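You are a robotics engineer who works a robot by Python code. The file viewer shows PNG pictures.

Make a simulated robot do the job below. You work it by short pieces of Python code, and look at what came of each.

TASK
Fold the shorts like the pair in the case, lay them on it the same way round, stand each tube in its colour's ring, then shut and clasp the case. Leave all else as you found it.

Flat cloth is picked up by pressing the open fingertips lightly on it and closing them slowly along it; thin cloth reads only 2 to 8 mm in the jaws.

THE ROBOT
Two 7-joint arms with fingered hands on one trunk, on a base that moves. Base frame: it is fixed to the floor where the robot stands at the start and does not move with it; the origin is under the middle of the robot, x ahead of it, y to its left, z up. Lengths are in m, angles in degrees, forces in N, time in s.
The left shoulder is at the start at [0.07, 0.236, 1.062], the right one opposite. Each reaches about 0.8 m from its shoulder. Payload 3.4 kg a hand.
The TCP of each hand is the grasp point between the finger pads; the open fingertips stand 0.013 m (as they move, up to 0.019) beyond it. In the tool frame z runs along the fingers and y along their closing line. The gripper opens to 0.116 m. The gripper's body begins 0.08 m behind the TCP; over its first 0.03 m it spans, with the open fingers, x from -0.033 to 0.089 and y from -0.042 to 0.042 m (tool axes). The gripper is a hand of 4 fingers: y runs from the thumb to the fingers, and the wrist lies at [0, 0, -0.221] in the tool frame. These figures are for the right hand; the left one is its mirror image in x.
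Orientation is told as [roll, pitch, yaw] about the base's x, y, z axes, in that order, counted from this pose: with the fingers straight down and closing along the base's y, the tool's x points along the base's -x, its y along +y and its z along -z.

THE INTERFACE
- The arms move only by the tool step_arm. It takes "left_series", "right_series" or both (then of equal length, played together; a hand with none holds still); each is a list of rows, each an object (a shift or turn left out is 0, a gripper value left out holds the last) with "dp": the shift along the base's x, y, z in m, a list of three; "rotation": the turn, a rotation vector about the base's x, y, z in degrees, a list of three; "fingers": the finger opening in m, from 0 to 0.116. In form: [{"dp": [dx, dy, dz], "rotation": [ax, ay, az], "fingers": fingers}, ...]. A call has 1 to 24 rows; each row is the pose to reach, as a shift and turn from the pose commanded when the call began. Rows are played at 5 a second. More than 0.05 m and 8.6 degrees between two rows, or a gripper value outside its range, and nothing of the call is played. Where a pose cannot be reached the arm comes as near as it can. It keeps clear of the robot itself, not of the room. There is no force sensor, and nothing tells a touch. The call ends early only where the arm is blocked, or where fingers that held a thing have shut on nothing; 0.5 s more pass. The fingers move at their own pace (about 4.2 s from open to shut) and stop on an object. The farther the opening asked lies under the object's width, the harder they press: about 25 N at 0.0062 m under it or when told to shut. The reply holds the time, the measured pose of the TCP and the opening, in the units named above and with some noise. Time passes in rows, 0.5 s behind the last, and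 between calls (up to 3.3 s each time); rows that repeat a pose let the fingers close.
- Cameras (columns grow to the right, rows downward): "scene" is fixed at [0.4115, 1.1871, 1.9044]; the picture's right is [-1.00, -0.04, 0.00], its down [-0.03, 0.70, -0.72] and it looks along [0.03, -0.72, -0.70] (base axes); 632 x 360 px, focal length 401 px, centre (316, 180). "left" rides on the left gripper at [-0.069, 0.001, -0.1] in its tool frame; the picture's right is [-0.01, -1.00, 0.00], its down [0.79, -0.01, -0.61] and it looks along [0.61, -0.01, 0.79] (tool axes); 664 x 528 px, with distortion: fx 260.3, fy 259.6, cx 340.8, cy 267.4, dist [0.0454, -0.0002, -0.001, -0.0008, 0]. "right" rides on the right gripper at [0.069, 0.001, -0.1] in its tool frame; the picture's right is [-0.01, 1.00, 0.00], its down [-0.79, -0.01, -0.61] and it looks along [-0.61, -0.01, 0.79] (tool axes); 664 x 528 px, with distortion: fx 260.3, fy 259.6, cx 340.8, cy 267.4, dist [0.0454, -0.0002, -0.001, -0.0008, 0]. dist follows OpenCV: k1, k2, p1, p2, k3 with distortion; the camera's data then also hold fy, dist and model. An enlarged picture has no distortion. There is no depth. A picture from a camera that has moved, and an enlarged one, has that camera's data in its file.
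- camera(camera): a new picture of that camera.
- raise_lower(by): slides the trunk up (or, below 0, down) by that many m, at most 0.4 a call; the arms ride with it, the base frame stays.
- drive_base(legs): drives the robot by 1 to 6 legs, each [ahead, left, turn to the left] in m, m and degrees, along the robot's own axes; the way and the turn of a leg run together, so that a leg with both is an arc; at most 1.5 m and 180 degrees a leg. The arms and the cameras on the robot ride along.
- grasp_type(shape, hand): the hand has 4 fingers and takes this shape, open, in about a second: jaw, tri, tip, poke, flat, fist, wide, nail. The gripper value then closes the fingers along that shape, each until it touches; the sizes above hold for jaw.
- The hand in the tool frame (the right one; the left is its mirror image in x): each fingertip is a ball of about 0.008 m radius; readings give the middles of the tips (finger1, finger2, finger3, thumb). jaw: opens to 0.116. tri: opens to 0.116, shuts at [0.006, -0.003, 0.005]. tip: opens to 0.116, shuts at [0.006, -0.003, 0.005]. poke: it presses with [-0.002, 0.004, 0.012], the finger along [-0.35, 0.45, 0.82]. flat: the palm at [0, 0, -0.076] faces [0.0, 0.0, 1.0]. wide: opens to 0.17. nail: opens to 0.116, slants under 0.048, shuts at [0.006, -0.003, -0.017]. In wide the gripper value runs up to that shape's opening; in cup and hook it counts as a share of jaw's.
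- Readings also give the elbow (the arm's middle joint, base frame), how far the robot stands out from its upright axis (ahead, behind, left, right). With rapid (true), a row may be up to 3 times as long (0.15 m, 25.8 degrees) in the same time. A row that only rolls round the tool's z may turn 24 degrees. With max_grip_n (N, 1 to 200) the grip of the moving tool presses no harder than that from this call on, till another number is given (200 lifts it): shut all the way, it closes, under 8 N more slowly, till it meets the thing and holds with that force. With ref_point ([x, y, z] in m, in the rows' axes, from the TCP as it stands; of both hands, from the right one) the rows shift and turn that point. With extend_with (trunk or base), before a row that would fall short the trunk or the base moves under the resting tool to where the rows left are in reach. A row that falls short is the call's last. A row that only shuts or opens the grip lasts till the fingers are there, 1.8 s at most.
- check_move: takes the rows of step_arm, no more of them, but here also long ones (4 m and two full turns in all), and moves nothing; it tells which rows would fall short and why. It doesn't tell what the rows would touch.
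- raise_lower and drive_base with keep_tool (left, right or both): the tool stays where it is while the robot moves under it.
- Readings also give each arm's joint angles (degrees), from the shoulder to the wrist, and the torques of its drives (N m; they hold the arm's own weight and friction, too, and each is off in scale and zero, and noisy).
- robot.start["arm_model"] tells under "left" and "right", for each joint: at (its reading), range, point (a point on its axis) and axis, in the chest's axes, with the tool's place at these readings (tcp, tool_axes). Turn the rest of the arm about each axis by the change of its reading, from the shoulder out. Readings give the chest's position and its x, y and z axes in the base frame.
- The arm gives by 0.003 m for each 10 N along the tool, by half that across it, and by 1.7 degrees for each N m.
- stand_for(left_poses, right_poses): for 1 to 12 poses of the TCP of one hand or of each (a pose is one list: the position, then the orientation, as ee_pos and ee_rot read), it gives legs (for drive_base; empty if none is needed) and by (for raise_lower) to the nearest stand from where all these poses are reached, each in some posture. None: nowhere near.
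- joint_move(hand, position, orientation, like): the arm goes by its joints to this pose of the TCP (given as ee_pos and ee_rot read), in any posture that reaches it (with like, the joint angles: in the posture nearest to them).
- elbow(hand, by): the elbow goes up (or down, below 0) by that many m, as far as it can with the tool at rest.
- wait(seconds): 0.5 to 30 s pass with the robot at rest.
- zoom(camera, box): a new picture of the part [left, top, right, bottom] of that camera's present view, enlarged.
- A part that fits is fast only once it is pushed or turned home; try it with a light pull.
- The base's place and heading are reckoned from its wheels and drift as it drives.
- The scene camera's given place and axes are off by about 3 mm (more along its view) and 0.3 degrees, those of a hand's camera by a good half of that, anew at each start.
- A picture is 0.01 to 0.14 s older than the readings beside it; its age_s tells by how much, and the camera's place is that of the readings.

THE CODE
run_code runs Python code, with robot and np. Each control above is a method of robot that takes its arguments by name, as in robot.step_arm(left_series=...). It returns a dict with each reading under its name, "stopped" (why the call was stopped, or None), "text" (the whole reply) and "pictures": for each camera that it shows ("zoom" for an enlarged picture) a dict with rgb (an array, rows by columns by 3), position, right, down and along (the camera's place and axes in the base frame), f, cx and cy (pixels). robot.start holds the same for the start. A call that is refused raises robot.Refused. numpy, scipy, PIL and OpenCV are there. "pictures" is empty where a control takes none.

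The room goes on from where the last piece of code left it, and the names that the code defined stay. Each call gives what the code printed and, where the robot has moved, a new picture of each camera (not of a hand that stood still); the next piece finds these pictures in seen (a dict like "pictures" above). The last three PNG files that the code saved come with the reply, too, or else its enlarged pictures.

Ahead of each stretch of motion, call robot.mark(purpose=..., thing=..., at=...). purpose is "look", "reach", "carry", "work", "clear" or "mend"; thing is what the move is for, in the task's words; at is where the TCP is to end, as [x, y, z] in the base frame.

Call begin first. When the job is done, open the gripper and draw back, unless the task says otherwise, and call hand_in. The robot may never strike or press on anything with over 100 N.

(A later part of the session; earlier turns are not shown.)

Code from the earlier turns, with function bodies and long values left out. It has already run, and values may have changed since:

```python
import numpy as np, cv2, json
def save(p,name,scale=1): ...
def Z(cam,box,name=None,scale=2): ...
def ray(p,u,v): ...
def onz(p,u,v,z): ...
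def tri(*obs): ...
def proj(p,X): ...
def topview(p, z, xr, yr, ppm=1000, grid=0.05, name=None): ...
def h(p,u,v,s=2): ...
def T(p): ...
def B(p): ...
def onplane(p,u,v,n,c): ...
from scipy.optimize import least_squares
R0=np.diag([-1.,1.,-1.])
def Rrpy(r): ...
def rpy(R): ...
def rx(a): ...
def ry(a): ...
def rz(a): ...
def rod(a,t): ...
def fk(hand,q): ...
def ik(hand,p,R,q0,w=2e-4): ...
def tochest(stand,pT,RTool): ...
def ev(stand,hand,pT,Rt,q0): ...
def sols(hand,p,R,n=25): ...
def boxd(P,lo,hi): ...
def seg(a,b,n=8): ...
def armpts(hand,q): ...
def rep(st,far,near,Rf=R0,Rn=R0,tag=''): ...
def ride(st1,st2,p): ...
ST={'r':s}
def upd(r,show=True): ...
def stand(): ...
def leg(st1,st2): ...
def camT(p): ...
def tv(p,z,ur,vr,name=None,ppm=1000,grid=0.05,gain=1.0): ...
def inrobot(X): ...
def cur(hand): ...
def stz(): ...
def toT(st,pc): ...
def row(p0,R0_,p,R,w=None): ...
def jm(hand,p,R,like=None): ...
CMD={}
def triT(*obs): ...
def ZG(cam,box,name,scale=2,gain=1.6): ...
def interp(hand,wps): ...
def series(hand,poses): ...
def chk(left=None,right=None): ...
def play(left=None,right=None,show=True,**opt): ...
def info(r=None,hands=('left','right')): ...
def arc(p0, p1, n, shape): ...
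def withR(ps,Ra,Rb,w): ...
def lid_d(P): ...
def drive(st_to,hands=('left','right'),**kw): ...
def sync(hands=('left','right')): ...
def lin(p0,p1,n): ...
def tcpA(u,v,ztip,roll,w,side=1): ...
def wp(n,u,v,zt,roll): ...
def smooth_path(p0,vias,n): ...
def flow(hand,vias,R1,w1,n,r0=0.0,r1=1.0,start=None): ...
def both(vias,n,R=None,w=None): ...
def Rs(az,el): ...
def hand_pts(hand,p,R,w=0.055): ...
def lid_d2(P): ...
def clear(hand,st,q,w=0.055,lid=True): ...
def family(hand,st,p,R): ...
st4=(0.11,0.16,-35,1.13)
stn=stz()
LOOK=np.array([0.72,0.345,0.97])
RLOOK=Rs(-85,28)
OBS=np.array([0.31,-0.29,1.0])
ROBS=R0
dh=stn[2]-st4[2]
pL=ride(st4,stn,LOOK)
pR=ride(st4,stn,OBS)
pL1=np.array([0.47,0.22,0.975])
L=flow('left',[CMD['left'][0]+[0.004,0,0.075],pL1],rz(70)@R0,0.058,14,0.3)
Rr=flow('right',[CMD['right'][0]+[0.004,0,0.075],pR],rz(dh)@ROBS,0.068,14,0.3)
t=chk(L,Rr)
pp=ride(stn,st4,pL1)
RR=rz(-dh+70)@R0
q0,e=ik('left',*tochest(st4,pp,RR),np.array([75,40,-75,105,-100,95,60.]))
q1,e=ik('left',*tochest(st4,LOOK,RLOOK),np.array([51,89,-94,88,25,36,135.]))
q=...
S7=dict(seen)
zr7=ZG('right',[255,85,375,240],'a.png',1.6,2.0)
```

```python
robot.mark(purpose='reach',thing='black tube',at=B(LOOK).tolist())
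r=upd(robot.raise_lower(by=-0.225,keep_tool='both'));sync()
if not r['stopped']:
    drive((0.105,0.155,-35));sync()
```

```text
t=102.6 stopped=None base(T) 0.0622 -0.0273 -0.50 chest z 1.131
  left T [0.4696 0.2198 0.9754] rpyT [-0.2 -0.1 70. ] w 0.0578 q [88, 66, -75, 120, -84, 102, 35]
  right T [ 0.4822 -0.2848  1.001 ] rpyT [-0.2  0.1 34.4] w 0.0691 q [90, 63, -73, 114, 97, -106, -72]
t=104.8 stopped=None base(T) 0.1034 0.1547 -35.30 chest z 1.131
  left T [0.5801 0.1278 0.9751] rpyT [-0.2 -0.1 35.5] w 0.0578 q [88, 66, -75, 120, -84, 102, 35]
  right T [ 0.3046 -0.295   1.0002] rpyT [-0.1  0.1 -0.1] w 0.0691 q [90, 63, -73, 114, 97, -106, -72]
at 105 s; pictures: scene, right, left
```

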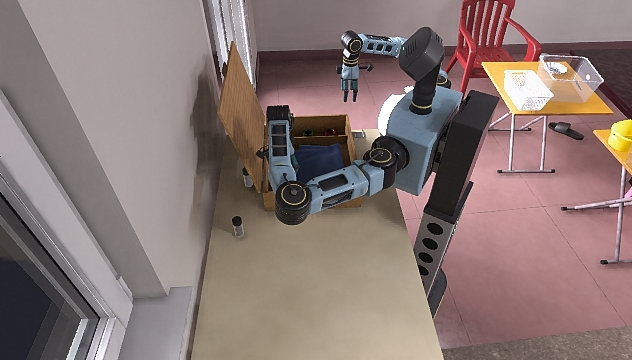

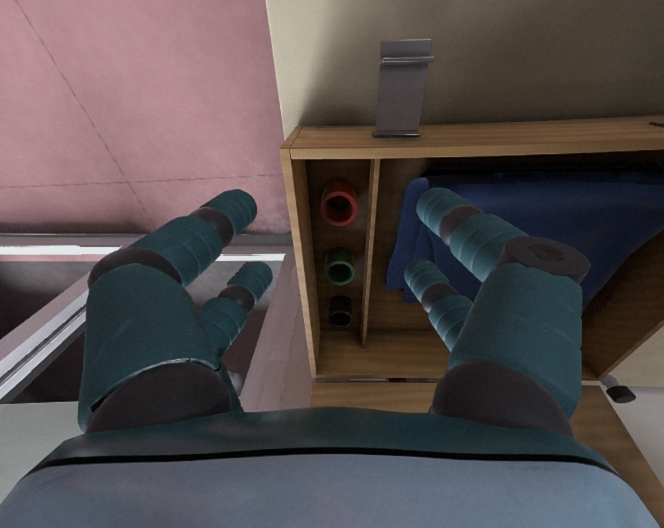

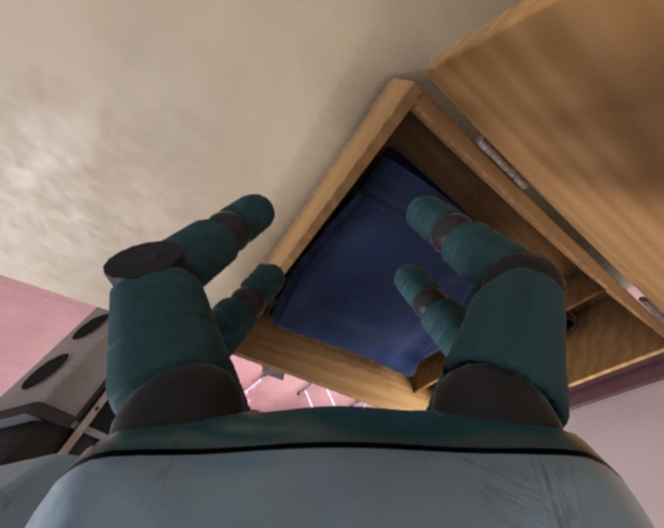

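```python
S8=dict(seen)
zg=ZG('right',[330,350,440,410],'a.png',1.6,1.8)
zk=ZG('right',[345,25,465,165],'b.png',1.6,1.5)
zr8=ZG('right',[290,170,400,340],'c.png',1.6,2.0)
for z in (0.84,0.83,0.82): print(T(onz(S8['right'],396,380,z)))
print('earlier view',T(onz(S7['right'],310,313,0.835)), triT((S7['right'],310,313),(S8['right'],396,380)))
```

```text
[ 0.6966 -0.1974  0.84  ]
[ 0.7143 -0.1937  0.83  ]
[ 0.732 -0.19   0.82 ]
earlier view [ 0.6872 -0.2018  0.835 ] (array([ 0.6731, -0.2054,  0.8513]), [0.0036, 0.0036])
at 105 s; pictures: a.png, b.png, c.png
```

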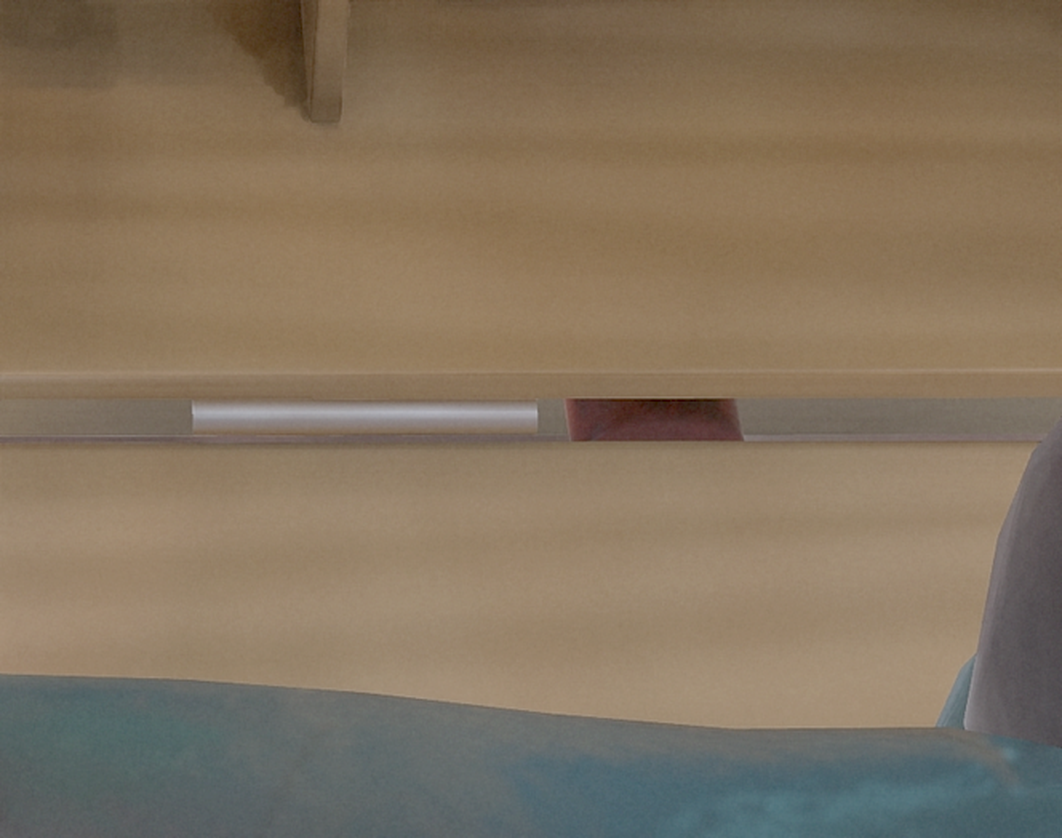

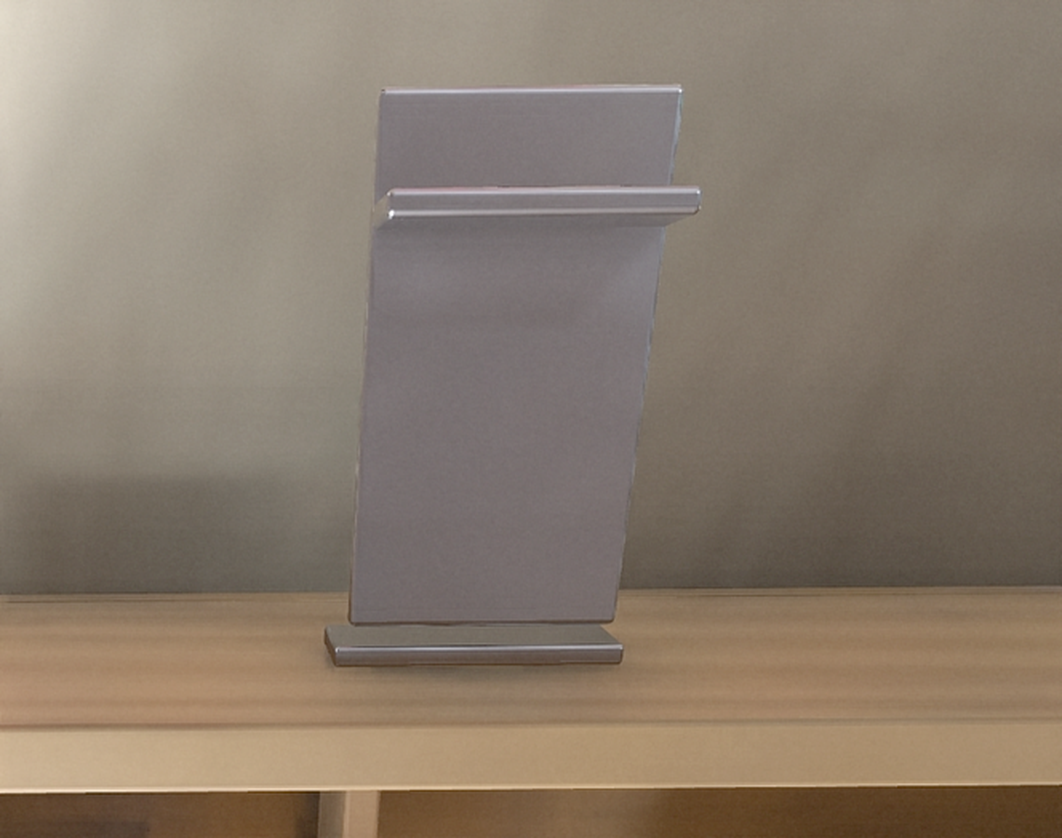

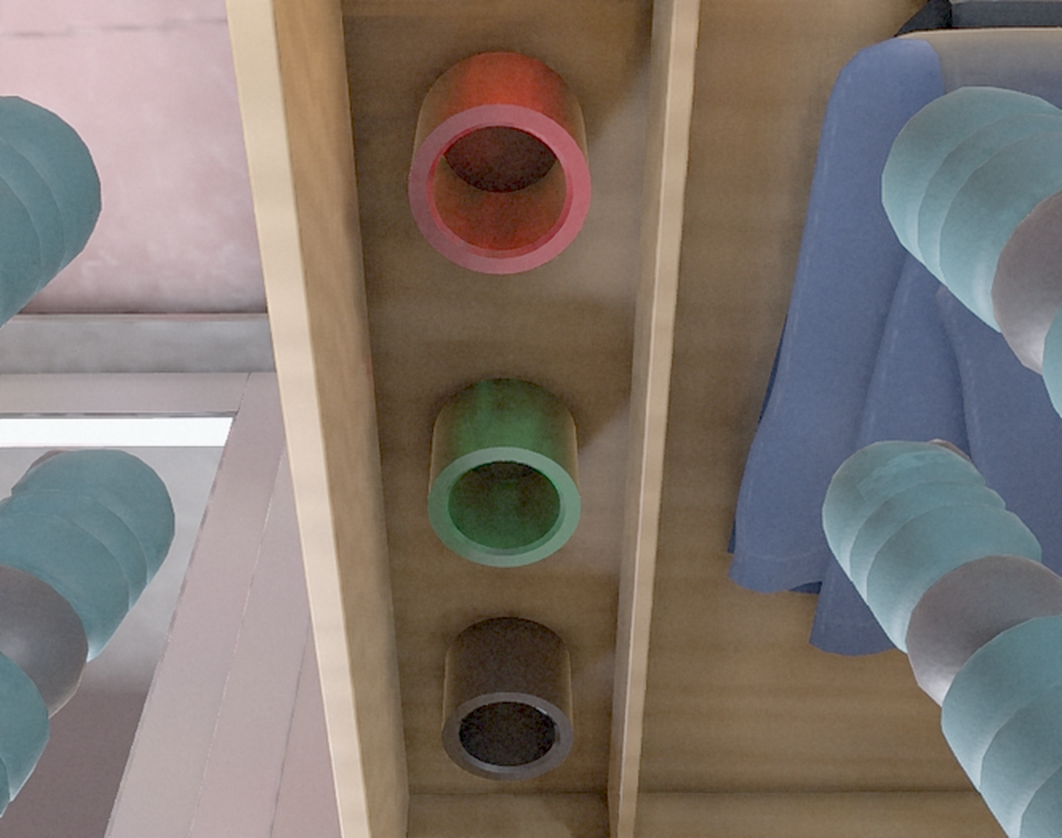

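```python
stn=stz()
LOOK=np.array([0.728,0.292,0.90]);RLOOK=Rs(-75,24)
q0=np.array(ST['r']['left_joint angles'])
q1,e=ik('left',*tochest(stn,LOOK,RLOOK),np.array([60,85,-94,88,15,45,135.]));print(q1.round(0),e)
for t_ in np.linspace(0,1,7):
    q=q0+t_*(q1-q0);print(toT(stn,fk('left',q)[0]).round(2),clear('left',stn,q))
L=flow('left',[(0.62,0.23,0.96),LOOK],RLOOK,0.058,20)
t=chk(L)
q=q0
for p,R,w_ in L[1::2]:
    q,e=ik('left',*tochest(stn,p,R),q);print(p.round(2),q.round(0),'%.4f'%e,clear('left',stn,q))
```

```text
[ 54. 104. -89.  92.   5.  49. 155.] 2.3813193111819698e-07
[0.58 0.13 0.98] {'case': np.float64(0.102), 'lid': np.float64(0.067), 'wall': np.float64(0.21), 'table': np.float64(0.203)}
[0.55 0.13 0.95] {'case': np.float64(0.06), 'lid': np.float64(0.058), 'wall': np.float64(0.183), 'table': np.float64(0.159)}
[0.54 0.14 0.94] {'case': np.float64(0.044), 'lid': np.float64(0.046), 'wall': np.float64(0.147), 'table': np.float64(0.137)}
[0.56 0.14 0.93] {'case': np.float64(0.035), 'lid': np.float64(0.05), 'wall': np.float64(0.123), 'table': np.float64(0.13)}
[0.6  0.16 0.93] {'case': np.float64(0.05), 'lid': np.float64(0.041), 'wall': np.float64(0.113), 'table': np.float64(0.121)}
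[0.66 0.21 0.92] {'case': np.float64(0.09), 'lid': np.float64(0.051), 'wall': np.float64(0.115), 'table': np.float64(0.115)}
[0.73 0.29 0.9 ] {'case': np.float64(0.154), 'lid': np.float64(0.136), 'wall': np.float64(0.085), 'table': np.float64(0.112)}
left hand would fall short: row 8, 9 (row 8: joint 4 at its end (1 is at the shoulder); short by 0.006 m and 3.0 degrees; another posture of the arm reaches the last pose; with extend_with the robot looks for a place from which the rows are in reach)
[0.58 0.14 0.97] [ 87.  74. -74. 128. -90.  97.  25.] 0.0000 {'case': np.float64(0.102), 'lid': np.float64(0.064), 'wall': np.float64(0.21), 'table': np.float64(0.195)}
[0.59 0.17 0.97] [ 87.  84. -74. 136. -94.  91.  13.] 0.0000 {'case': np.float64(0.101), 'lid': np.float64(0.066), 'wall': np.float64(0.212), 'table': np.float64(0.189)}
[0.6  0.19 0.97] [ 86.  97. -76. 142. -98.  80.  -2.] 0.0000 {'case': np.float64(0.103), 'lid': np.float64(0.07), 'wall': np.float64(0.212), 'table': np.float64(0.181)}
[0.61 0.22 0.96] [ 139.  113. -126.  143. -106.   84.  -26.] 0.0050 {'case': np.float64(0.109), 'lid': np.float64(0.075), 'wall': np.float64(0.203), 'table': np.float64(0.173)}
[0.63 0.24 0.96] [ 155.  137. -134.  143. -115.   92.  -54.] 0.0019 {'case': np.float64(0.116), 'lid': np.float64(0.085), 'wall': np.float64(0.2), 'table': np.float64(0.13)}
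[0.64 0.25 0.95] [ 152.  145. -129.  138. -111.   84.  -77.] 0.0000 {'case': np.float64(0.124), 'lid': np.float64(0.094), 'wall': np.float64(0.177), 'table': np.float64(0.112)}
[0.67 0.27 0.94] [ 149.  146. -127.  129. -102.   76.  -98.] 0.0000 {'case': np.float64(0.133), 'lid': np.float64(0.104), 'wall': np.float64(0.151), 'table': np.float64(0.113)}
[0.69 0.28 0.92] [ 152.  146. -129.  118.  -93.   74. -120.] 0.0000 {'case': np.float64(0.141), 'lid': np.float64(0.114), 'wall': np.float64(0.127), 'table': np.float64(0.108)}
[0.71 0.29 0.91] [ 159.  145. -131.  105.  -86.   77. -141.] 0.0000 {'case': np.float64(0.148), 'lid': np.float64(0.125), 'wall': np.float64(0.105), 'table': np.float64(0.103)}
[0.73 0.29 0.9 ] [ 166.  143. -135.   92.  -80.   83. -159.] 0.0000 {'case': np.float64(0.154), 'lid': np.float64(0.136), 'wall': np.float64(0.085), 'table': np.float64(0.102)}
at 105 s; pictures: scene
```

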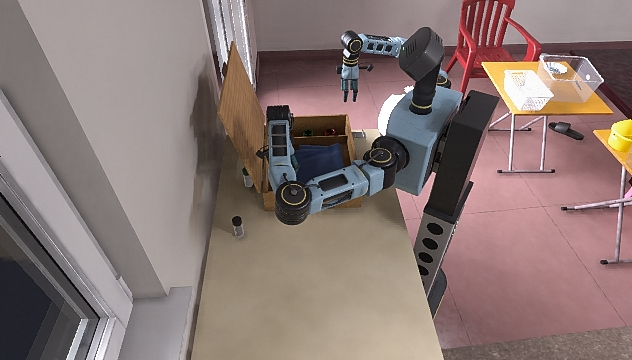

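```python
LOOK=np.array([0.728,0.295,0.915]);RLOOK=Rs(-72,24)
q1,e=ik('left',*tochest(stn,LOOK,RLOOK),np.array([60,85,-94,88,15,45,135.]));print(q1.round(0),e)
print([min(clear('left',stn,q0+t_*(q1-q0)).values()) for t_ in np.linspace(0,1,9)])
robot.mark(purpose='reach',thing='black tube',at=B(LOOK).tolist())
r=jm('left',LOOK,RLOOK,q1)
```

```text
[ 53. 108. -87.  96.   7.  45. 157.] 2.6750357640651587e-07
[np.float64(0.067), np.float64(0.064), np.float64(0.05), np.float64(0.044), np.float64(0.04), np.float64(0.049), np.float64(0.031), np.float64(0.077), np.float64(0.087)]
t=107.2 stopped=None base(T) 0.1033 0.1548 -35.30 chest z 1.131
  left T [0.7283 0.2955 0.9144] rpyT [ -0.1 -65.9 -71.8] w 0.058 q [51, 108, -85, 97, 8, 45, 156]
  right T [ 0.3056 -0.2937  1.0005] rpyT [-0.2  0.2 -0.1] w 0.0691 q [90, 63, -73, 114, 97, -106, -72]
at 107 s; pictures: scene, left
```

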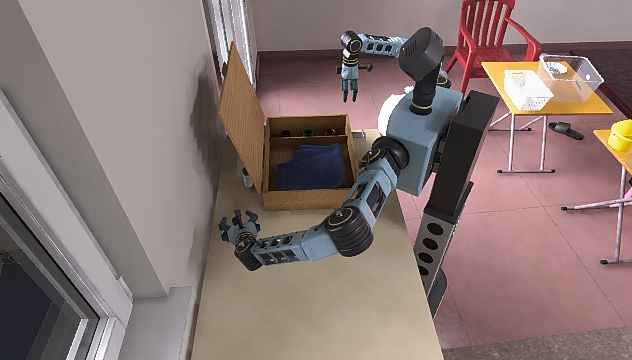

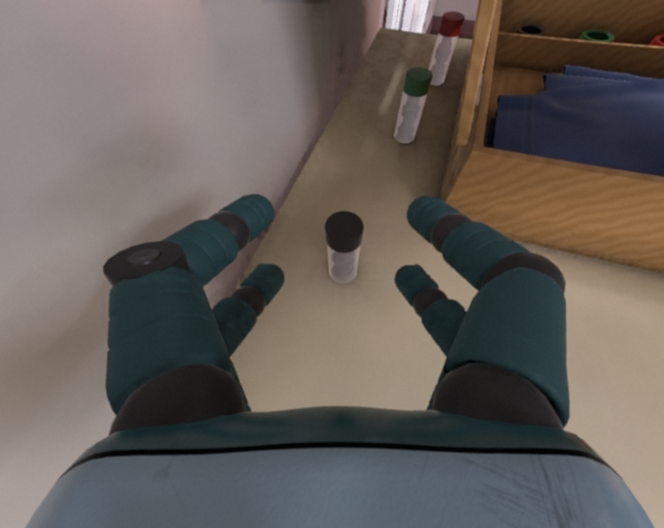

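```python
S9=dict(seen)
zb9=ZG('left',[290,190,400,300],'a.png',1.5,1.6)
zg9=ZG('left',[370,0,500,160],'b.png',1.5,1.6)
zs9=ZG('scene',[262,125,367,200],'c.png',2,1.5)
```

```text
at 107 s; pictures: a.png, b.png, c.png
```

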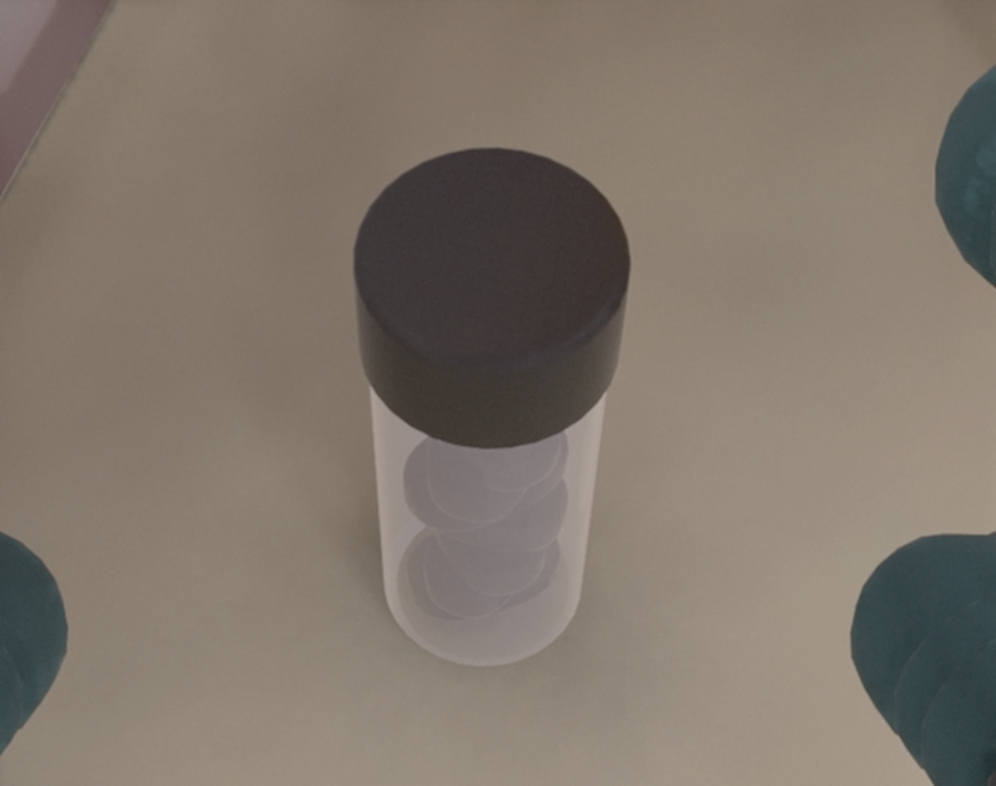

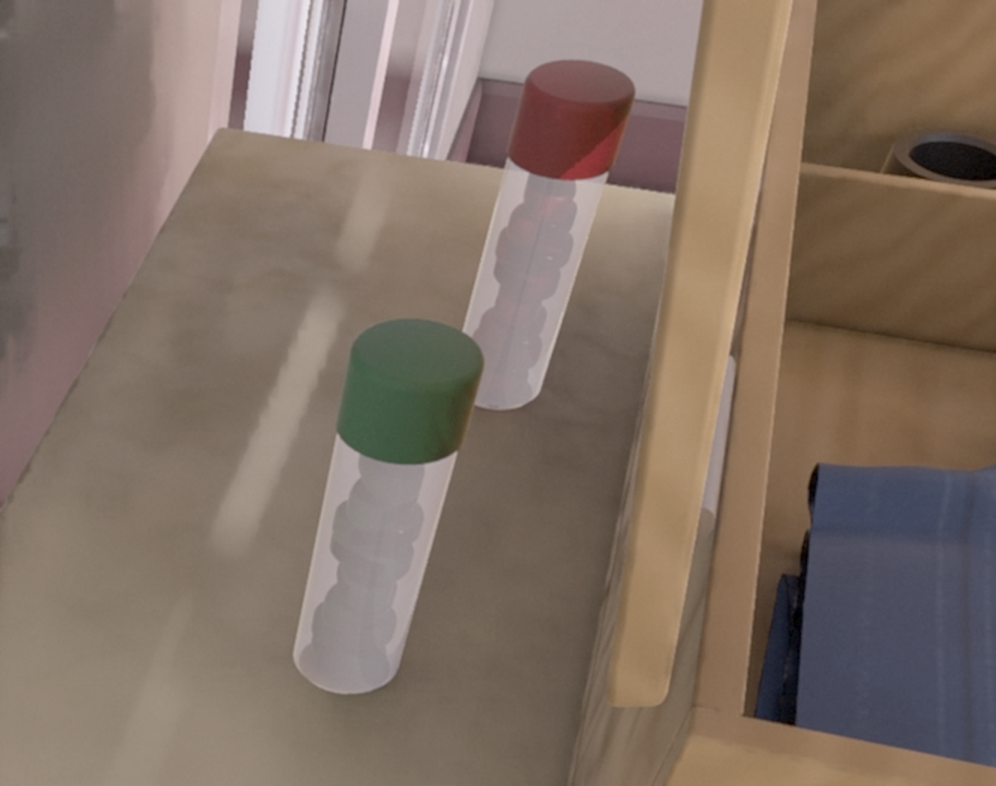

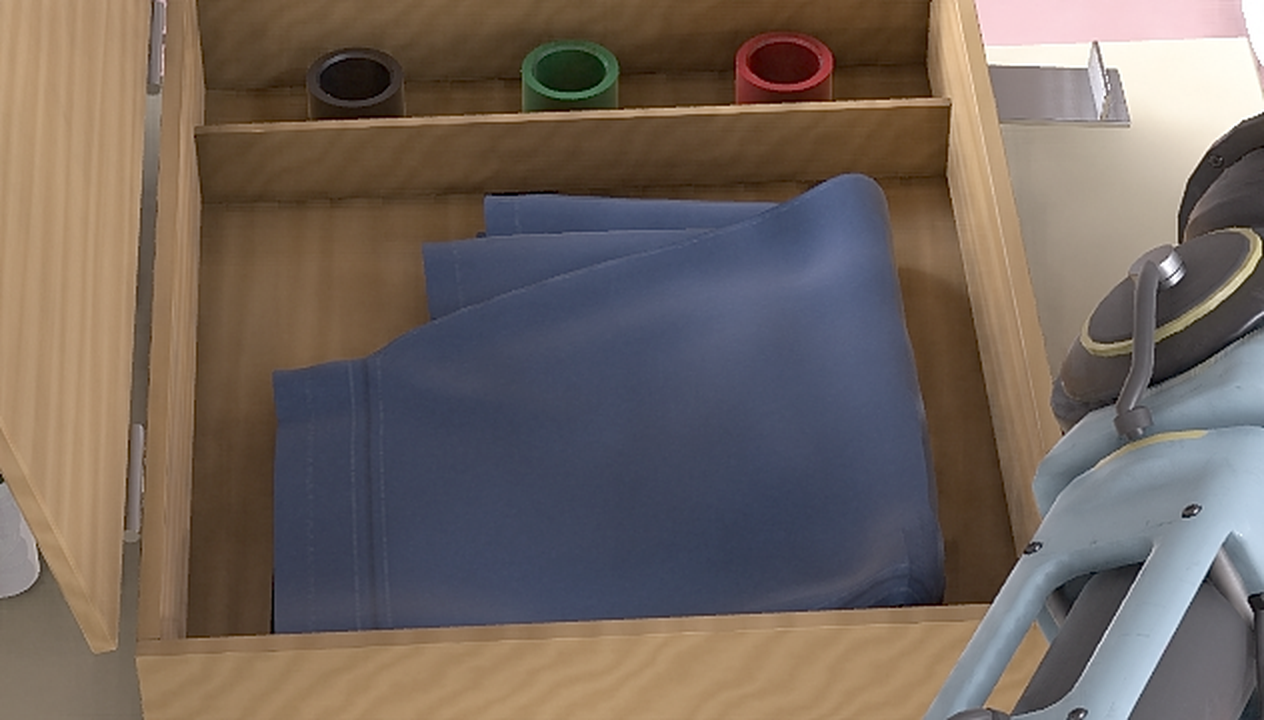

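```python
TT=np.linspace(0,2*np.pi,180)
def circ(p,c,r,s=1.0,ax=None):
    if ax is None: e1,e2=np.array([1.,0,0]),np.array([0,1.,0])
    else:
        e1=np.cross([0,1.,0],ax);e1/=np.linalg.norm(e1);e2=np.cross(ax,e1)
    P=np.array(c)+r*(np.cos(TT)[:,None]*e1+np.sin(TT)[:,None]*e2)
    return (proj(camT(p),P)+.5)*s-.5
def ext(c): return c[:,0].min(),c[:,0].max(),c[:,1].min(),c[:,1].max()
def fit_tube(p,s,top,bot,x0,fix=None):
    # top: left,right,top ; bot: left,right,bottom (None to skip)
    def f(x):
        u,v,H,rc,rb=x if fix is None else (*x,*fix)
        a=ext(circ(p,(u,v,0.76+H),rc,s));b=ext(circ(p,(u,v,0.76),rb,s))
        e=[a[0]-top[0],a[1]-top[1],a[2]-top[2]]+[m-n for m,n in zip((b[0],b[1],b[3]),bot) if n is not None]
        return np.array(e)
    r=least_squares(f,x0);return r.x.round(4),r.fun.round(1)
print('black',fit_tube(zb9,1.5,(354,630,148),(384,582,666),[0.747,0.228,0.08,0.016,0.015]))
print('green',fit_tube(zg9,1.5,(349,484,319),(293,402,694),[0.728,-0.026,0.08,0.016,0.015]))
print('red',fit_tube(zg9,1.5,(523,635,60),(None,542,410),[0.72,-0.19,0.08,0.016,0.015]))
def fit_ring(p,s,e,x0,r=0.0224):
    f=lambda x:np.array(ext(circ(p,(x[0],x[1],0.806),x[2],s)))-e
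    o=least_squares(f,[*x0,r]);return o.x.round(4),o.fun.round(1)
print(fit_ring(zr8,1.6,(409,592,104,275),(0.374,-0.295)),fit_ring(zr8,1.6,(428,581,447,567),(0.474,-0.295)),fit_ring(zr8,1.6,(443,574,692,781),(0.574,-0.295)))
print('case BL corner',T(onz(*h(zg9,693,710,1.5),0.861)),'table corner',T(onz(*h(zg9,218,128,1.5),0.76)))
```

```text
black (array([0.7482, 0.2247, 0.0814, 0.0163, 0.0155]), array([ 0.9,  1. ,  0.1, -1.3, -1.2, -0.1]))
green (array([ 0.7317, -0.0281,  0.0814,  0.0166,  0.0163]), array([ 1.6,  2. ,  0.9, -2.5, -1.8, -1. ]))
red (array([ 0.7135, -0.1953,  0.0822,  0.0166,  0.0173]), array([-0.,  0.,  0.,  0.,  0.]))
(array([ 0.3717, -0.2988,  0.0225]), array([-0.1,  0.1,  0.1, -0.1])) (array([ 0.471 , -0.2991,  0.0224]), array([-0.1,  0.1,  0.1, -0.1])) (array([ 0.5701, -0.299 ,  0.0223]), array([-0.1,  0.1,  0.2, -0.2]))
case BL corner [0.6615 0.1164 0.861 ] table corner [ 0.8546 -0.3565  0.76  ]
at 107 s; pictures: none, as the robot has not moved
```

```python
def grasp_pose(c,az,el,hg=0.056):
    R=Rs(az,el);return np.array([c[0],c[1],0.76+hg])-0.003*R[:,2],R
BLK=(0.7482,0.2247)
pG,RGb=grasp_pose(BLK,-72,22)
L=flow('left',[pG-0.03*RGb[:,2]+[0,0,0.022],pG],RGb,0.05,9)
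t=chk(L)
if 'short' not in t:
    robot.mark(purpose='reach',thing='black tube',at=B(pG).tolist())
    play(L);info(hands=['left'])
    z=ZG('left',[240,120,440,380],'a.png',1.5,1.5)
```

```text
every row is in reach
t=109.7 stopped=None base(T) 0.1033 0.1548 -35.30 chest z 1.131
  left T [0.7473 0.2272 0.8163] rpyT [ -0.4 -68.  -71.8] w 0.0503 q [49, 88, -92, 85, 21, 40, 139]
  right T [ 0.3053 -0.2937  1.0006] rpyT [-0.2  0.2 -0.1] w 0.0691 q [90, 63, -73, 114, 97, -106, -72]
left err [-0.0001 -0.0001 -0.0008] tips [[-0.0191, 0.0333, 0.0046], [0.0191, 0.0333, 0.0047], [0.0197, -0.0332, 0.0043], [-0.0189, -0.033, 0.0046]] tq [6.64, 8.08, 5.14, -0.29, 0.31, 0.61, 0.03]
at 110 s; pictures: scene, left, a.png
```

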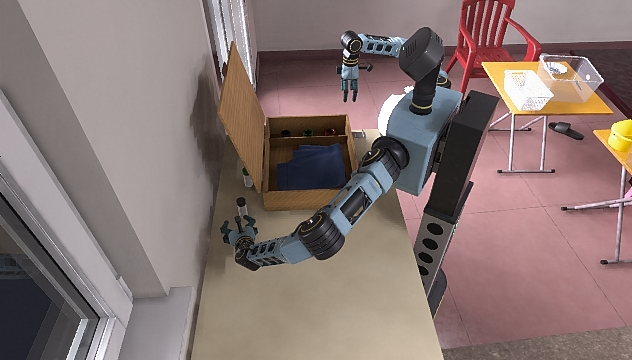

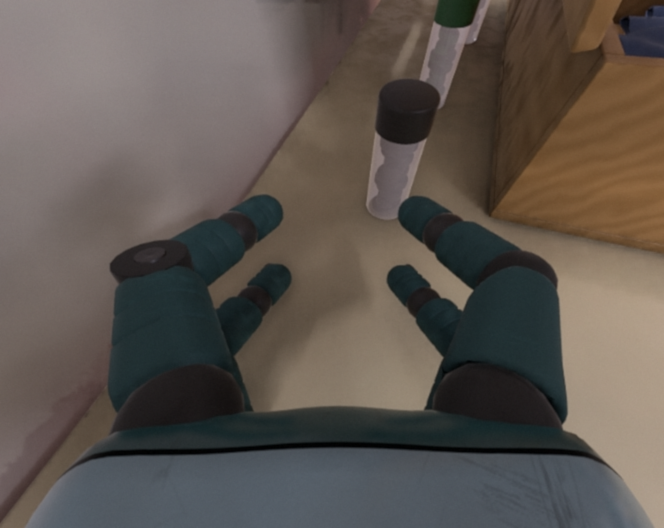

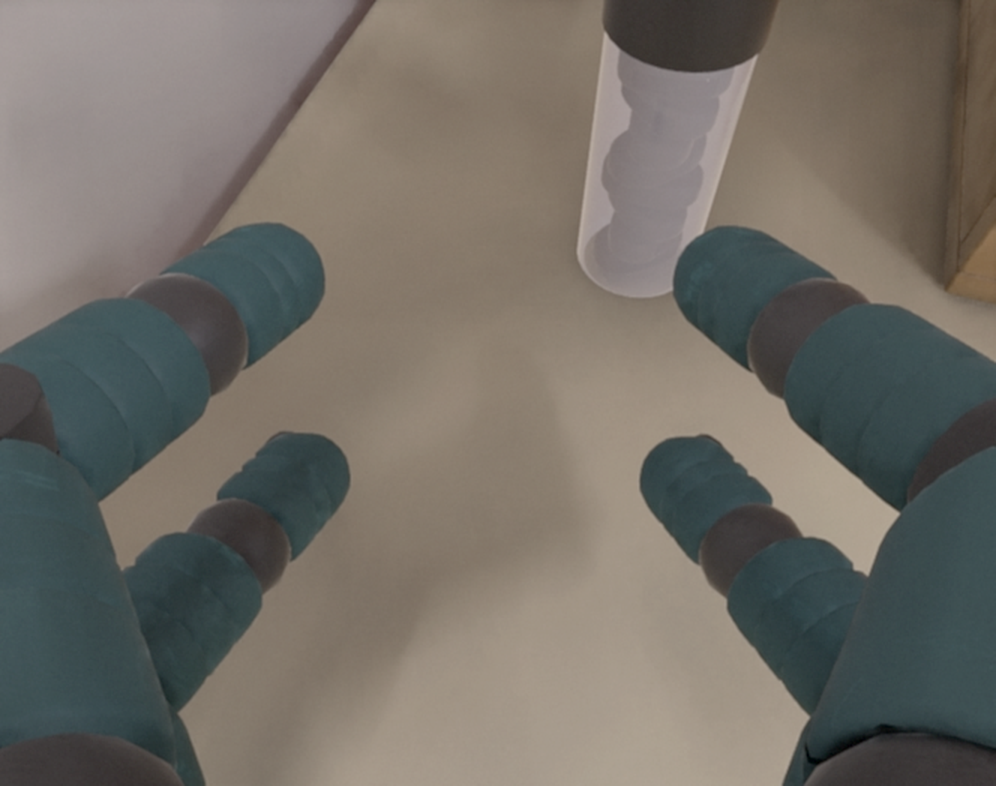

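```python
zb10=ZG('left',[330,60,490,240],'a.png',1.5,1.6)
zs=ZG('scene',[205,155,295,255],'b.png',2,1.3)
print(ST['r']['text'])
```

```text
clock: 109.7
left_ee_pos: [0.7205, 0.3016, 0.8163]
left_ee_rot: [-0.4, -68.0, -66.0]
left_gripper_width: 0.0503
left_shape: jaw
left_fingertips: [[-0.0191, 0.0333, 0.0046], [0.0191, 0.0333, 0.0047], [0.0197, -0.0332, 0.0043], [-0.0189, -0.033, 0.0046]]
left_joint angles: [48.9, 87.8, -91.5, 85.2, 20.7, 39.7, 139.0]
left_joint torques: [6.64, 8.08, 5.14, -0.29, 0.31, 0.61, 0.03]
left_elbow: [0.422, 0.561, 1.105]
right_ee_pos: [0.3334, -0.2613, 1.0006]
right_ee_rot: [-0.2, 0.2, 5.7]
right_gripper_width: 0.0691
right_shape: jaw
right_fingertips: [[0.0186, 0.0426, 0.0049], [-0.0195, 0.042, 0.0047], [-0.0189, -0.0418, 0.0056], [0.0186, -0.0419, 0.0047]]
right_joint angles: [89.6, 62.7, -72.7, 114.2, 96.8, -105.6, -72.5]
right_joint torques: [9.33, -0.16, 6.16, -0.77, -0.03, -0.02, -0.02]
right_elbow: [0.053, -0.349, 1.138]
left joints allow a turn about the tool's z of: [310.0, -30.0]
trunk travel left (down, up): [-0.637, 0.303]
robot x, y, heading: [0.0871, 0.1644, -29.5]
stands out: [0.53, 0.26, 0.61, 0.54]
chest position: [0.09, 0.165, 1.1306]
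chest axes: [[0.8732, -0.4873, -0.0019], [0.4873, 0.8732, -0.0007], [0.002, -0.0004, 1.0]]
at 110 s; pictures: a.png, b.png
```

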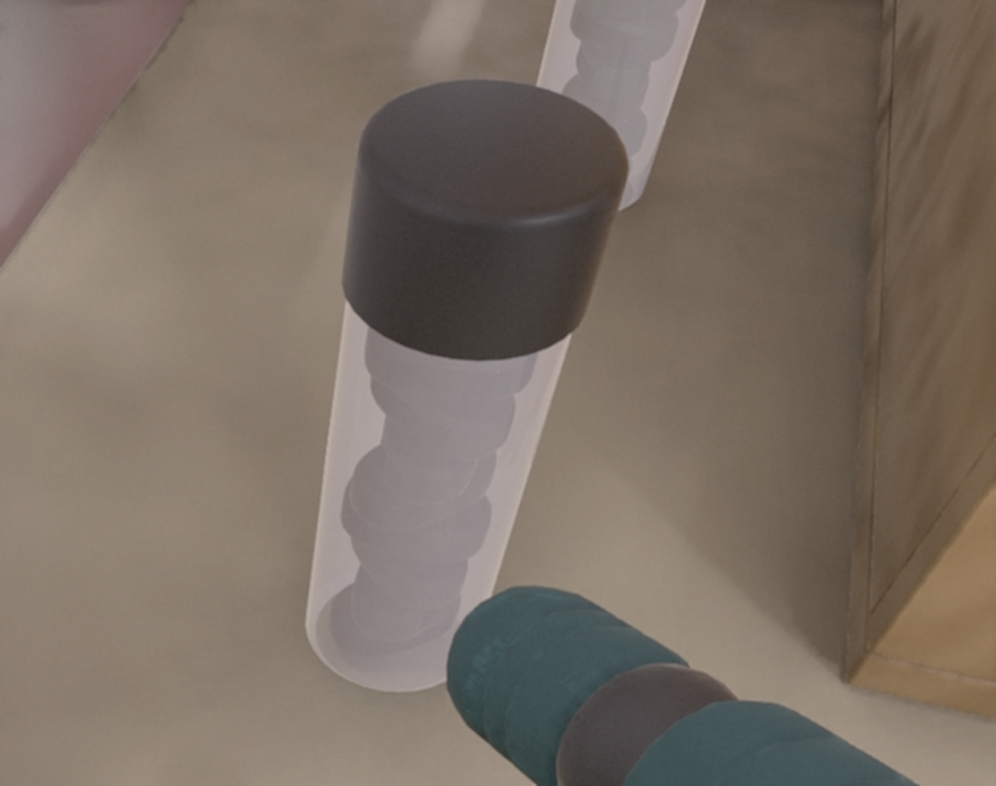

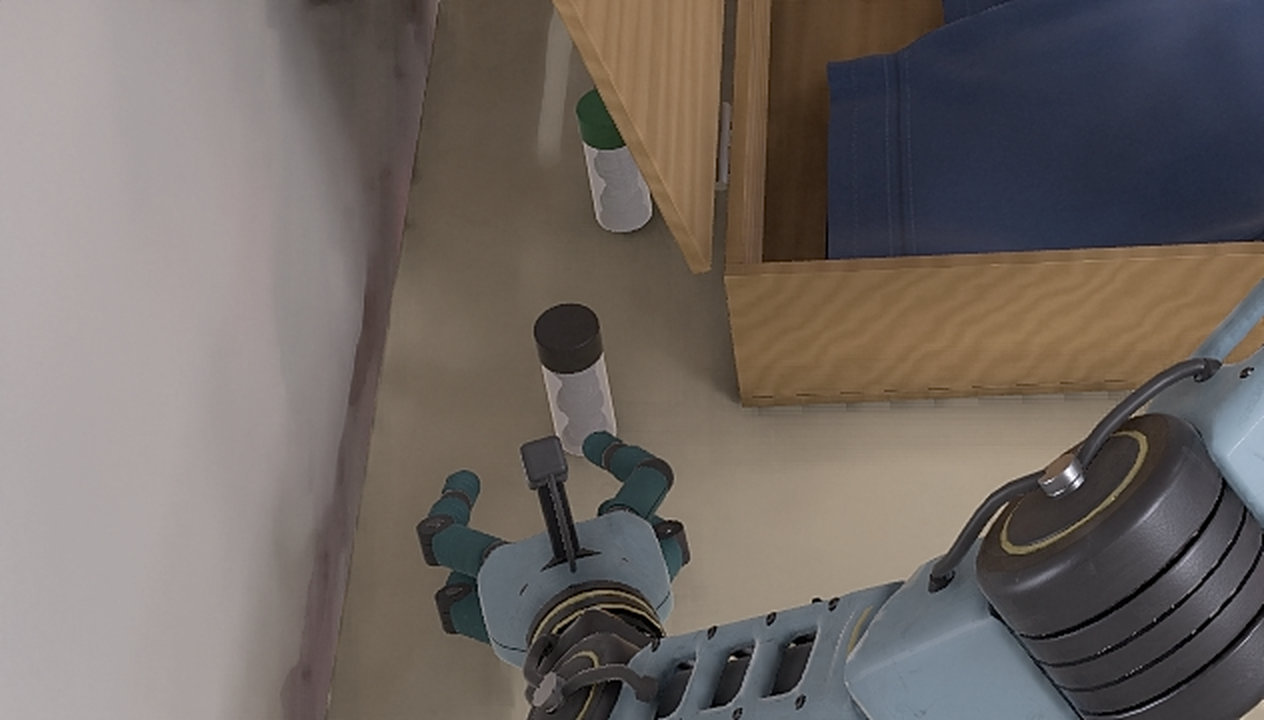

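```python
f=fit_tube(zb10,1.5,(358,629,80),(306,None,692),[0.747,0.16],fix=(0.0812,0.0163,0.0155));print(f)
print('scene',T(onz(*h(zs,567,326),0.841)))
for p,R,w_ in L: print(p.round(4),round(w_,4),(R.T@(np.array([*BLK,0.83])-p)).round(3))
```

```text
(array([0.7396, 0.1328]), array([ 3. , -2.5,  5.3, -0.7, -4.1]))
scene [0.7383 0.1383 0.841 ]
[0.7291 0.29   0.9064] 0.0571 [ 0.042 -0.002  0.093]
[0.7308 0.2831 0.8948] 0.0562 [ 0.035 -0.001  0.082]
[0.7329 0.2748 0.8815] 0.0553 [ 0.026 -0.001  0.069]
[0.7354 0.2657 0.8675] 0.0544 [ 0.018 -0.     0.054]
[0.738  0.2564 0.8539] 0.0536 [ 0.009 -0.     0.04 ]
[0.7407 0.2473 0.8415] 0.0527 [0.001 0.    0.026]
[0.7433 0.2391 0.831 ] 0.0518 [-0.005  0.     0.014]
[0.7456 0.2322 0.8228] 0.0509 [-0.01   0.     0.005]
[0.7473 0.2273 0.8171] 0.05 [-0.013  0.    -0.002]
at 110 s; pictures: none, as the robot has not moved
```

```python
BLK=(0.7395,0.1335)
pG,RGb=grasp_pose(BLK,-88,22)
a_=np.array([np.cos(np.radians(-88)),np.sin(np.radians(-88)),0])
L=flow('left',[pG-0.035*a_],RGb,0.05,8)
t=chk(L)
if 'short' not in t:
    robot.mark(purpose='mend',thing='black tube',at=B(pG).tolist())
    play(L);info(hands=['left'])
    zb11=ZG('left',[240,90,440,330],'a.png',1.5,1.5)
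```

```text
every row is in reach
t=112.6 stopped=None base(T) 0.1033 0.1548 -35.30 chest z 1.131
  left T [0.7379 0.1715 0.8173] rpyT [ -0.5 -67.9 -87.5] w 0.0501 q [54, 77, -91, 75, 2, 50, 151]
  right T [ 0.3054 -0.2938  1.0006] rpyT [-0.2  0.2 -0.1] w 0.0691 q [90, 63, -73, 114, 97, -106, -72]
left err [-0.0003  0.0002  0.0002] tips [[-0.0191, 0.0333, 0.0046], [0.0191, 0.0333, 0.0047], [0.0197, -0.0332, 0.0043], [-0.0189, -0.033, 0.0046]] tq [9.7, 7.64, 5.77, -0.15, 0.4, 0.42, 0.12]
at 113 s; pictures: scene, left, a.png
```

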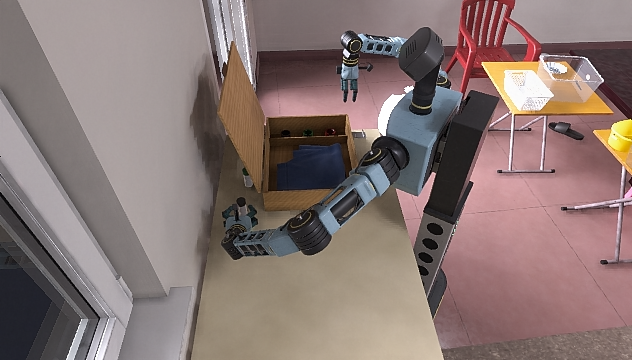

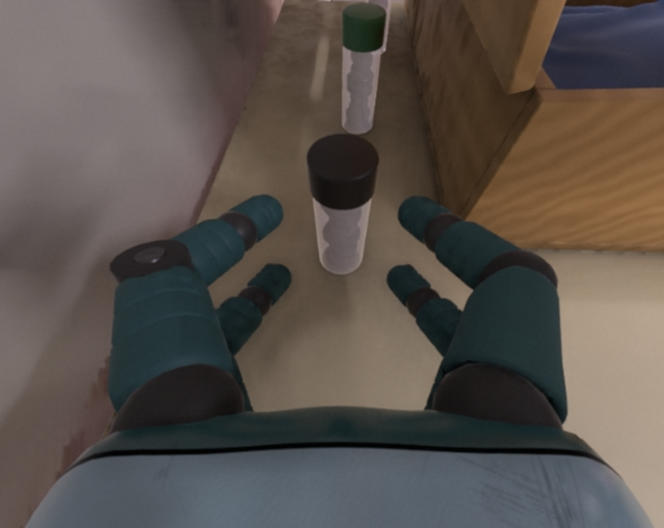

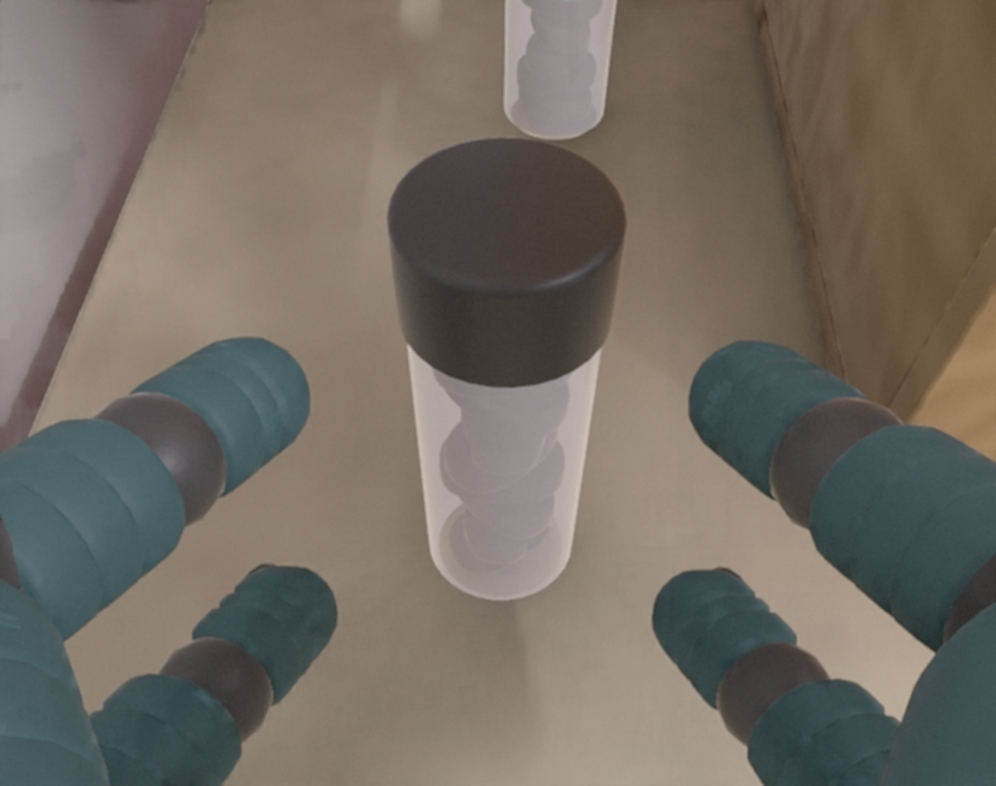

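```python
f=fit_tube(zb11,1.5,(388,626,138),(429,573,601),[0.739,0.134,0.081,0.016,0.015]);print(f)
BLK=tuple(f[0][:2])
def grasp_pose(c,az,el,hg=0.056,deep=0.0015):
    R=Rs(az,el);return np.array([c[0],c[1],0.76+hg])-deep*R[:,2],R
pG,RGb=grasp_pose(BLK,-88,22)
L=flow('left',[pG],RGb,0.05,5)
robot.mark(purpose='reach',thing='black tube',at=B(pG).tolist())
play(L);info(hands=['left'])
z=ZG('left',[240,110,440,380],'a.png',1.3,1.5)
```

```text
(array([0.7392, 0.1345, 0.0821, 0.0163, 0.0158]), array([ 0.4,  0.4,  0. , -0.6, -0.6, -0. ]))
t=114.1 stopped=None base(T) 0.1033 0.1548 -35.30 chest z 1.131
  left T [0.7395 0.1362 0.8168] rpyT [ -0.5 -67.9 -87.5] w 0.0501 q [56, 74, -90, 75, 0, 46, 153]
  right T [ 0.3054 -0.2939  1.0005] rpyT [-0.2  0.2 -0.1] w 0.0691 q [90, 63, -73, 114, 97, -106, -72]
left err [0.0004 0.0003 0.0002] tips [[-0.0191, 0.0333, 0.0046], [0.0191, 0.0333, 0.0047], [0.0197, -0.0332, 0.0043], [-0.0189, -0.033, 0.0046]] tq [10.51, 5.77, 5.99, -0.07, 0.4, 0.34, 0.12]
at 114 s; pictures: scene, left, a.png
```

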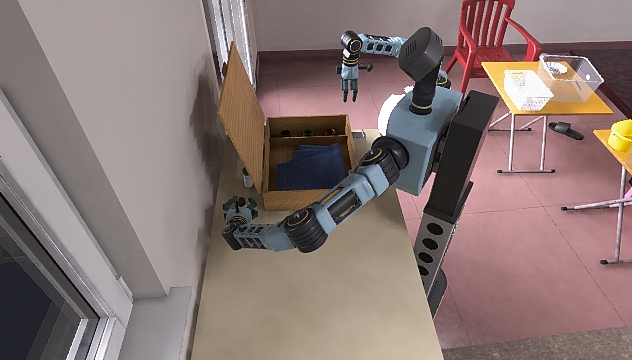

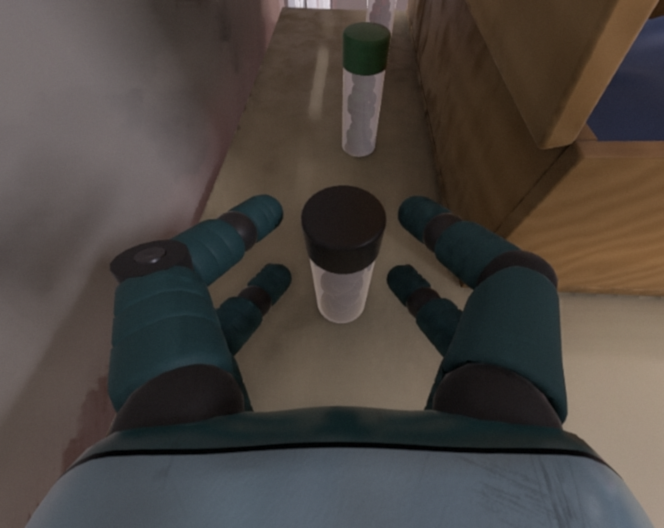

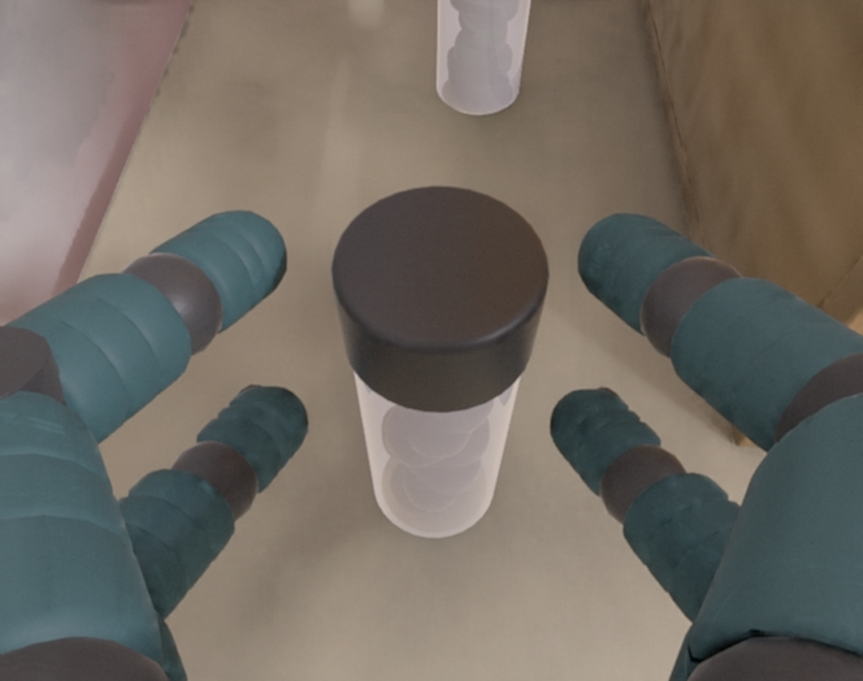

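```python
zpre=z
play([(pG,RGb,0.0)]*2,max_grip_n=10);info(hands=['left'])
zheld=ZG('left',[240,110,440,380],'a.png',1.3,1.5)
```

```text
t=115.9 stopped=None base(T) 0.1033 0.1548 -35.30 chest z 1.131
  left T [0.7395 0.1362 0.8169] rpyT [ -0.5 -67.9 -87.5] w 0.0244 q [56, 74, -90, 75, 0, 46, 153]
  right T [ 0.3053 -0.2938  1.0006] rpyT [-0.2  0.2 -0.1] w 0.0691 q [90, 63, -73, 114, 97, -106, -72]
left err [0.0004 0.0003 0.0003] tips [[-0.0191, 0.019, 0.004], [0.019, 0.0214, 0.0038], [0.0192, -0.0207, 0.0036], [-0.0191, -0.0178, 0.0037]] tq [9.97, 6.31, 5.85, -0.01, 0.41, 0.38, 0.1]
at 116 s; pictures: scene, left, a.png
```

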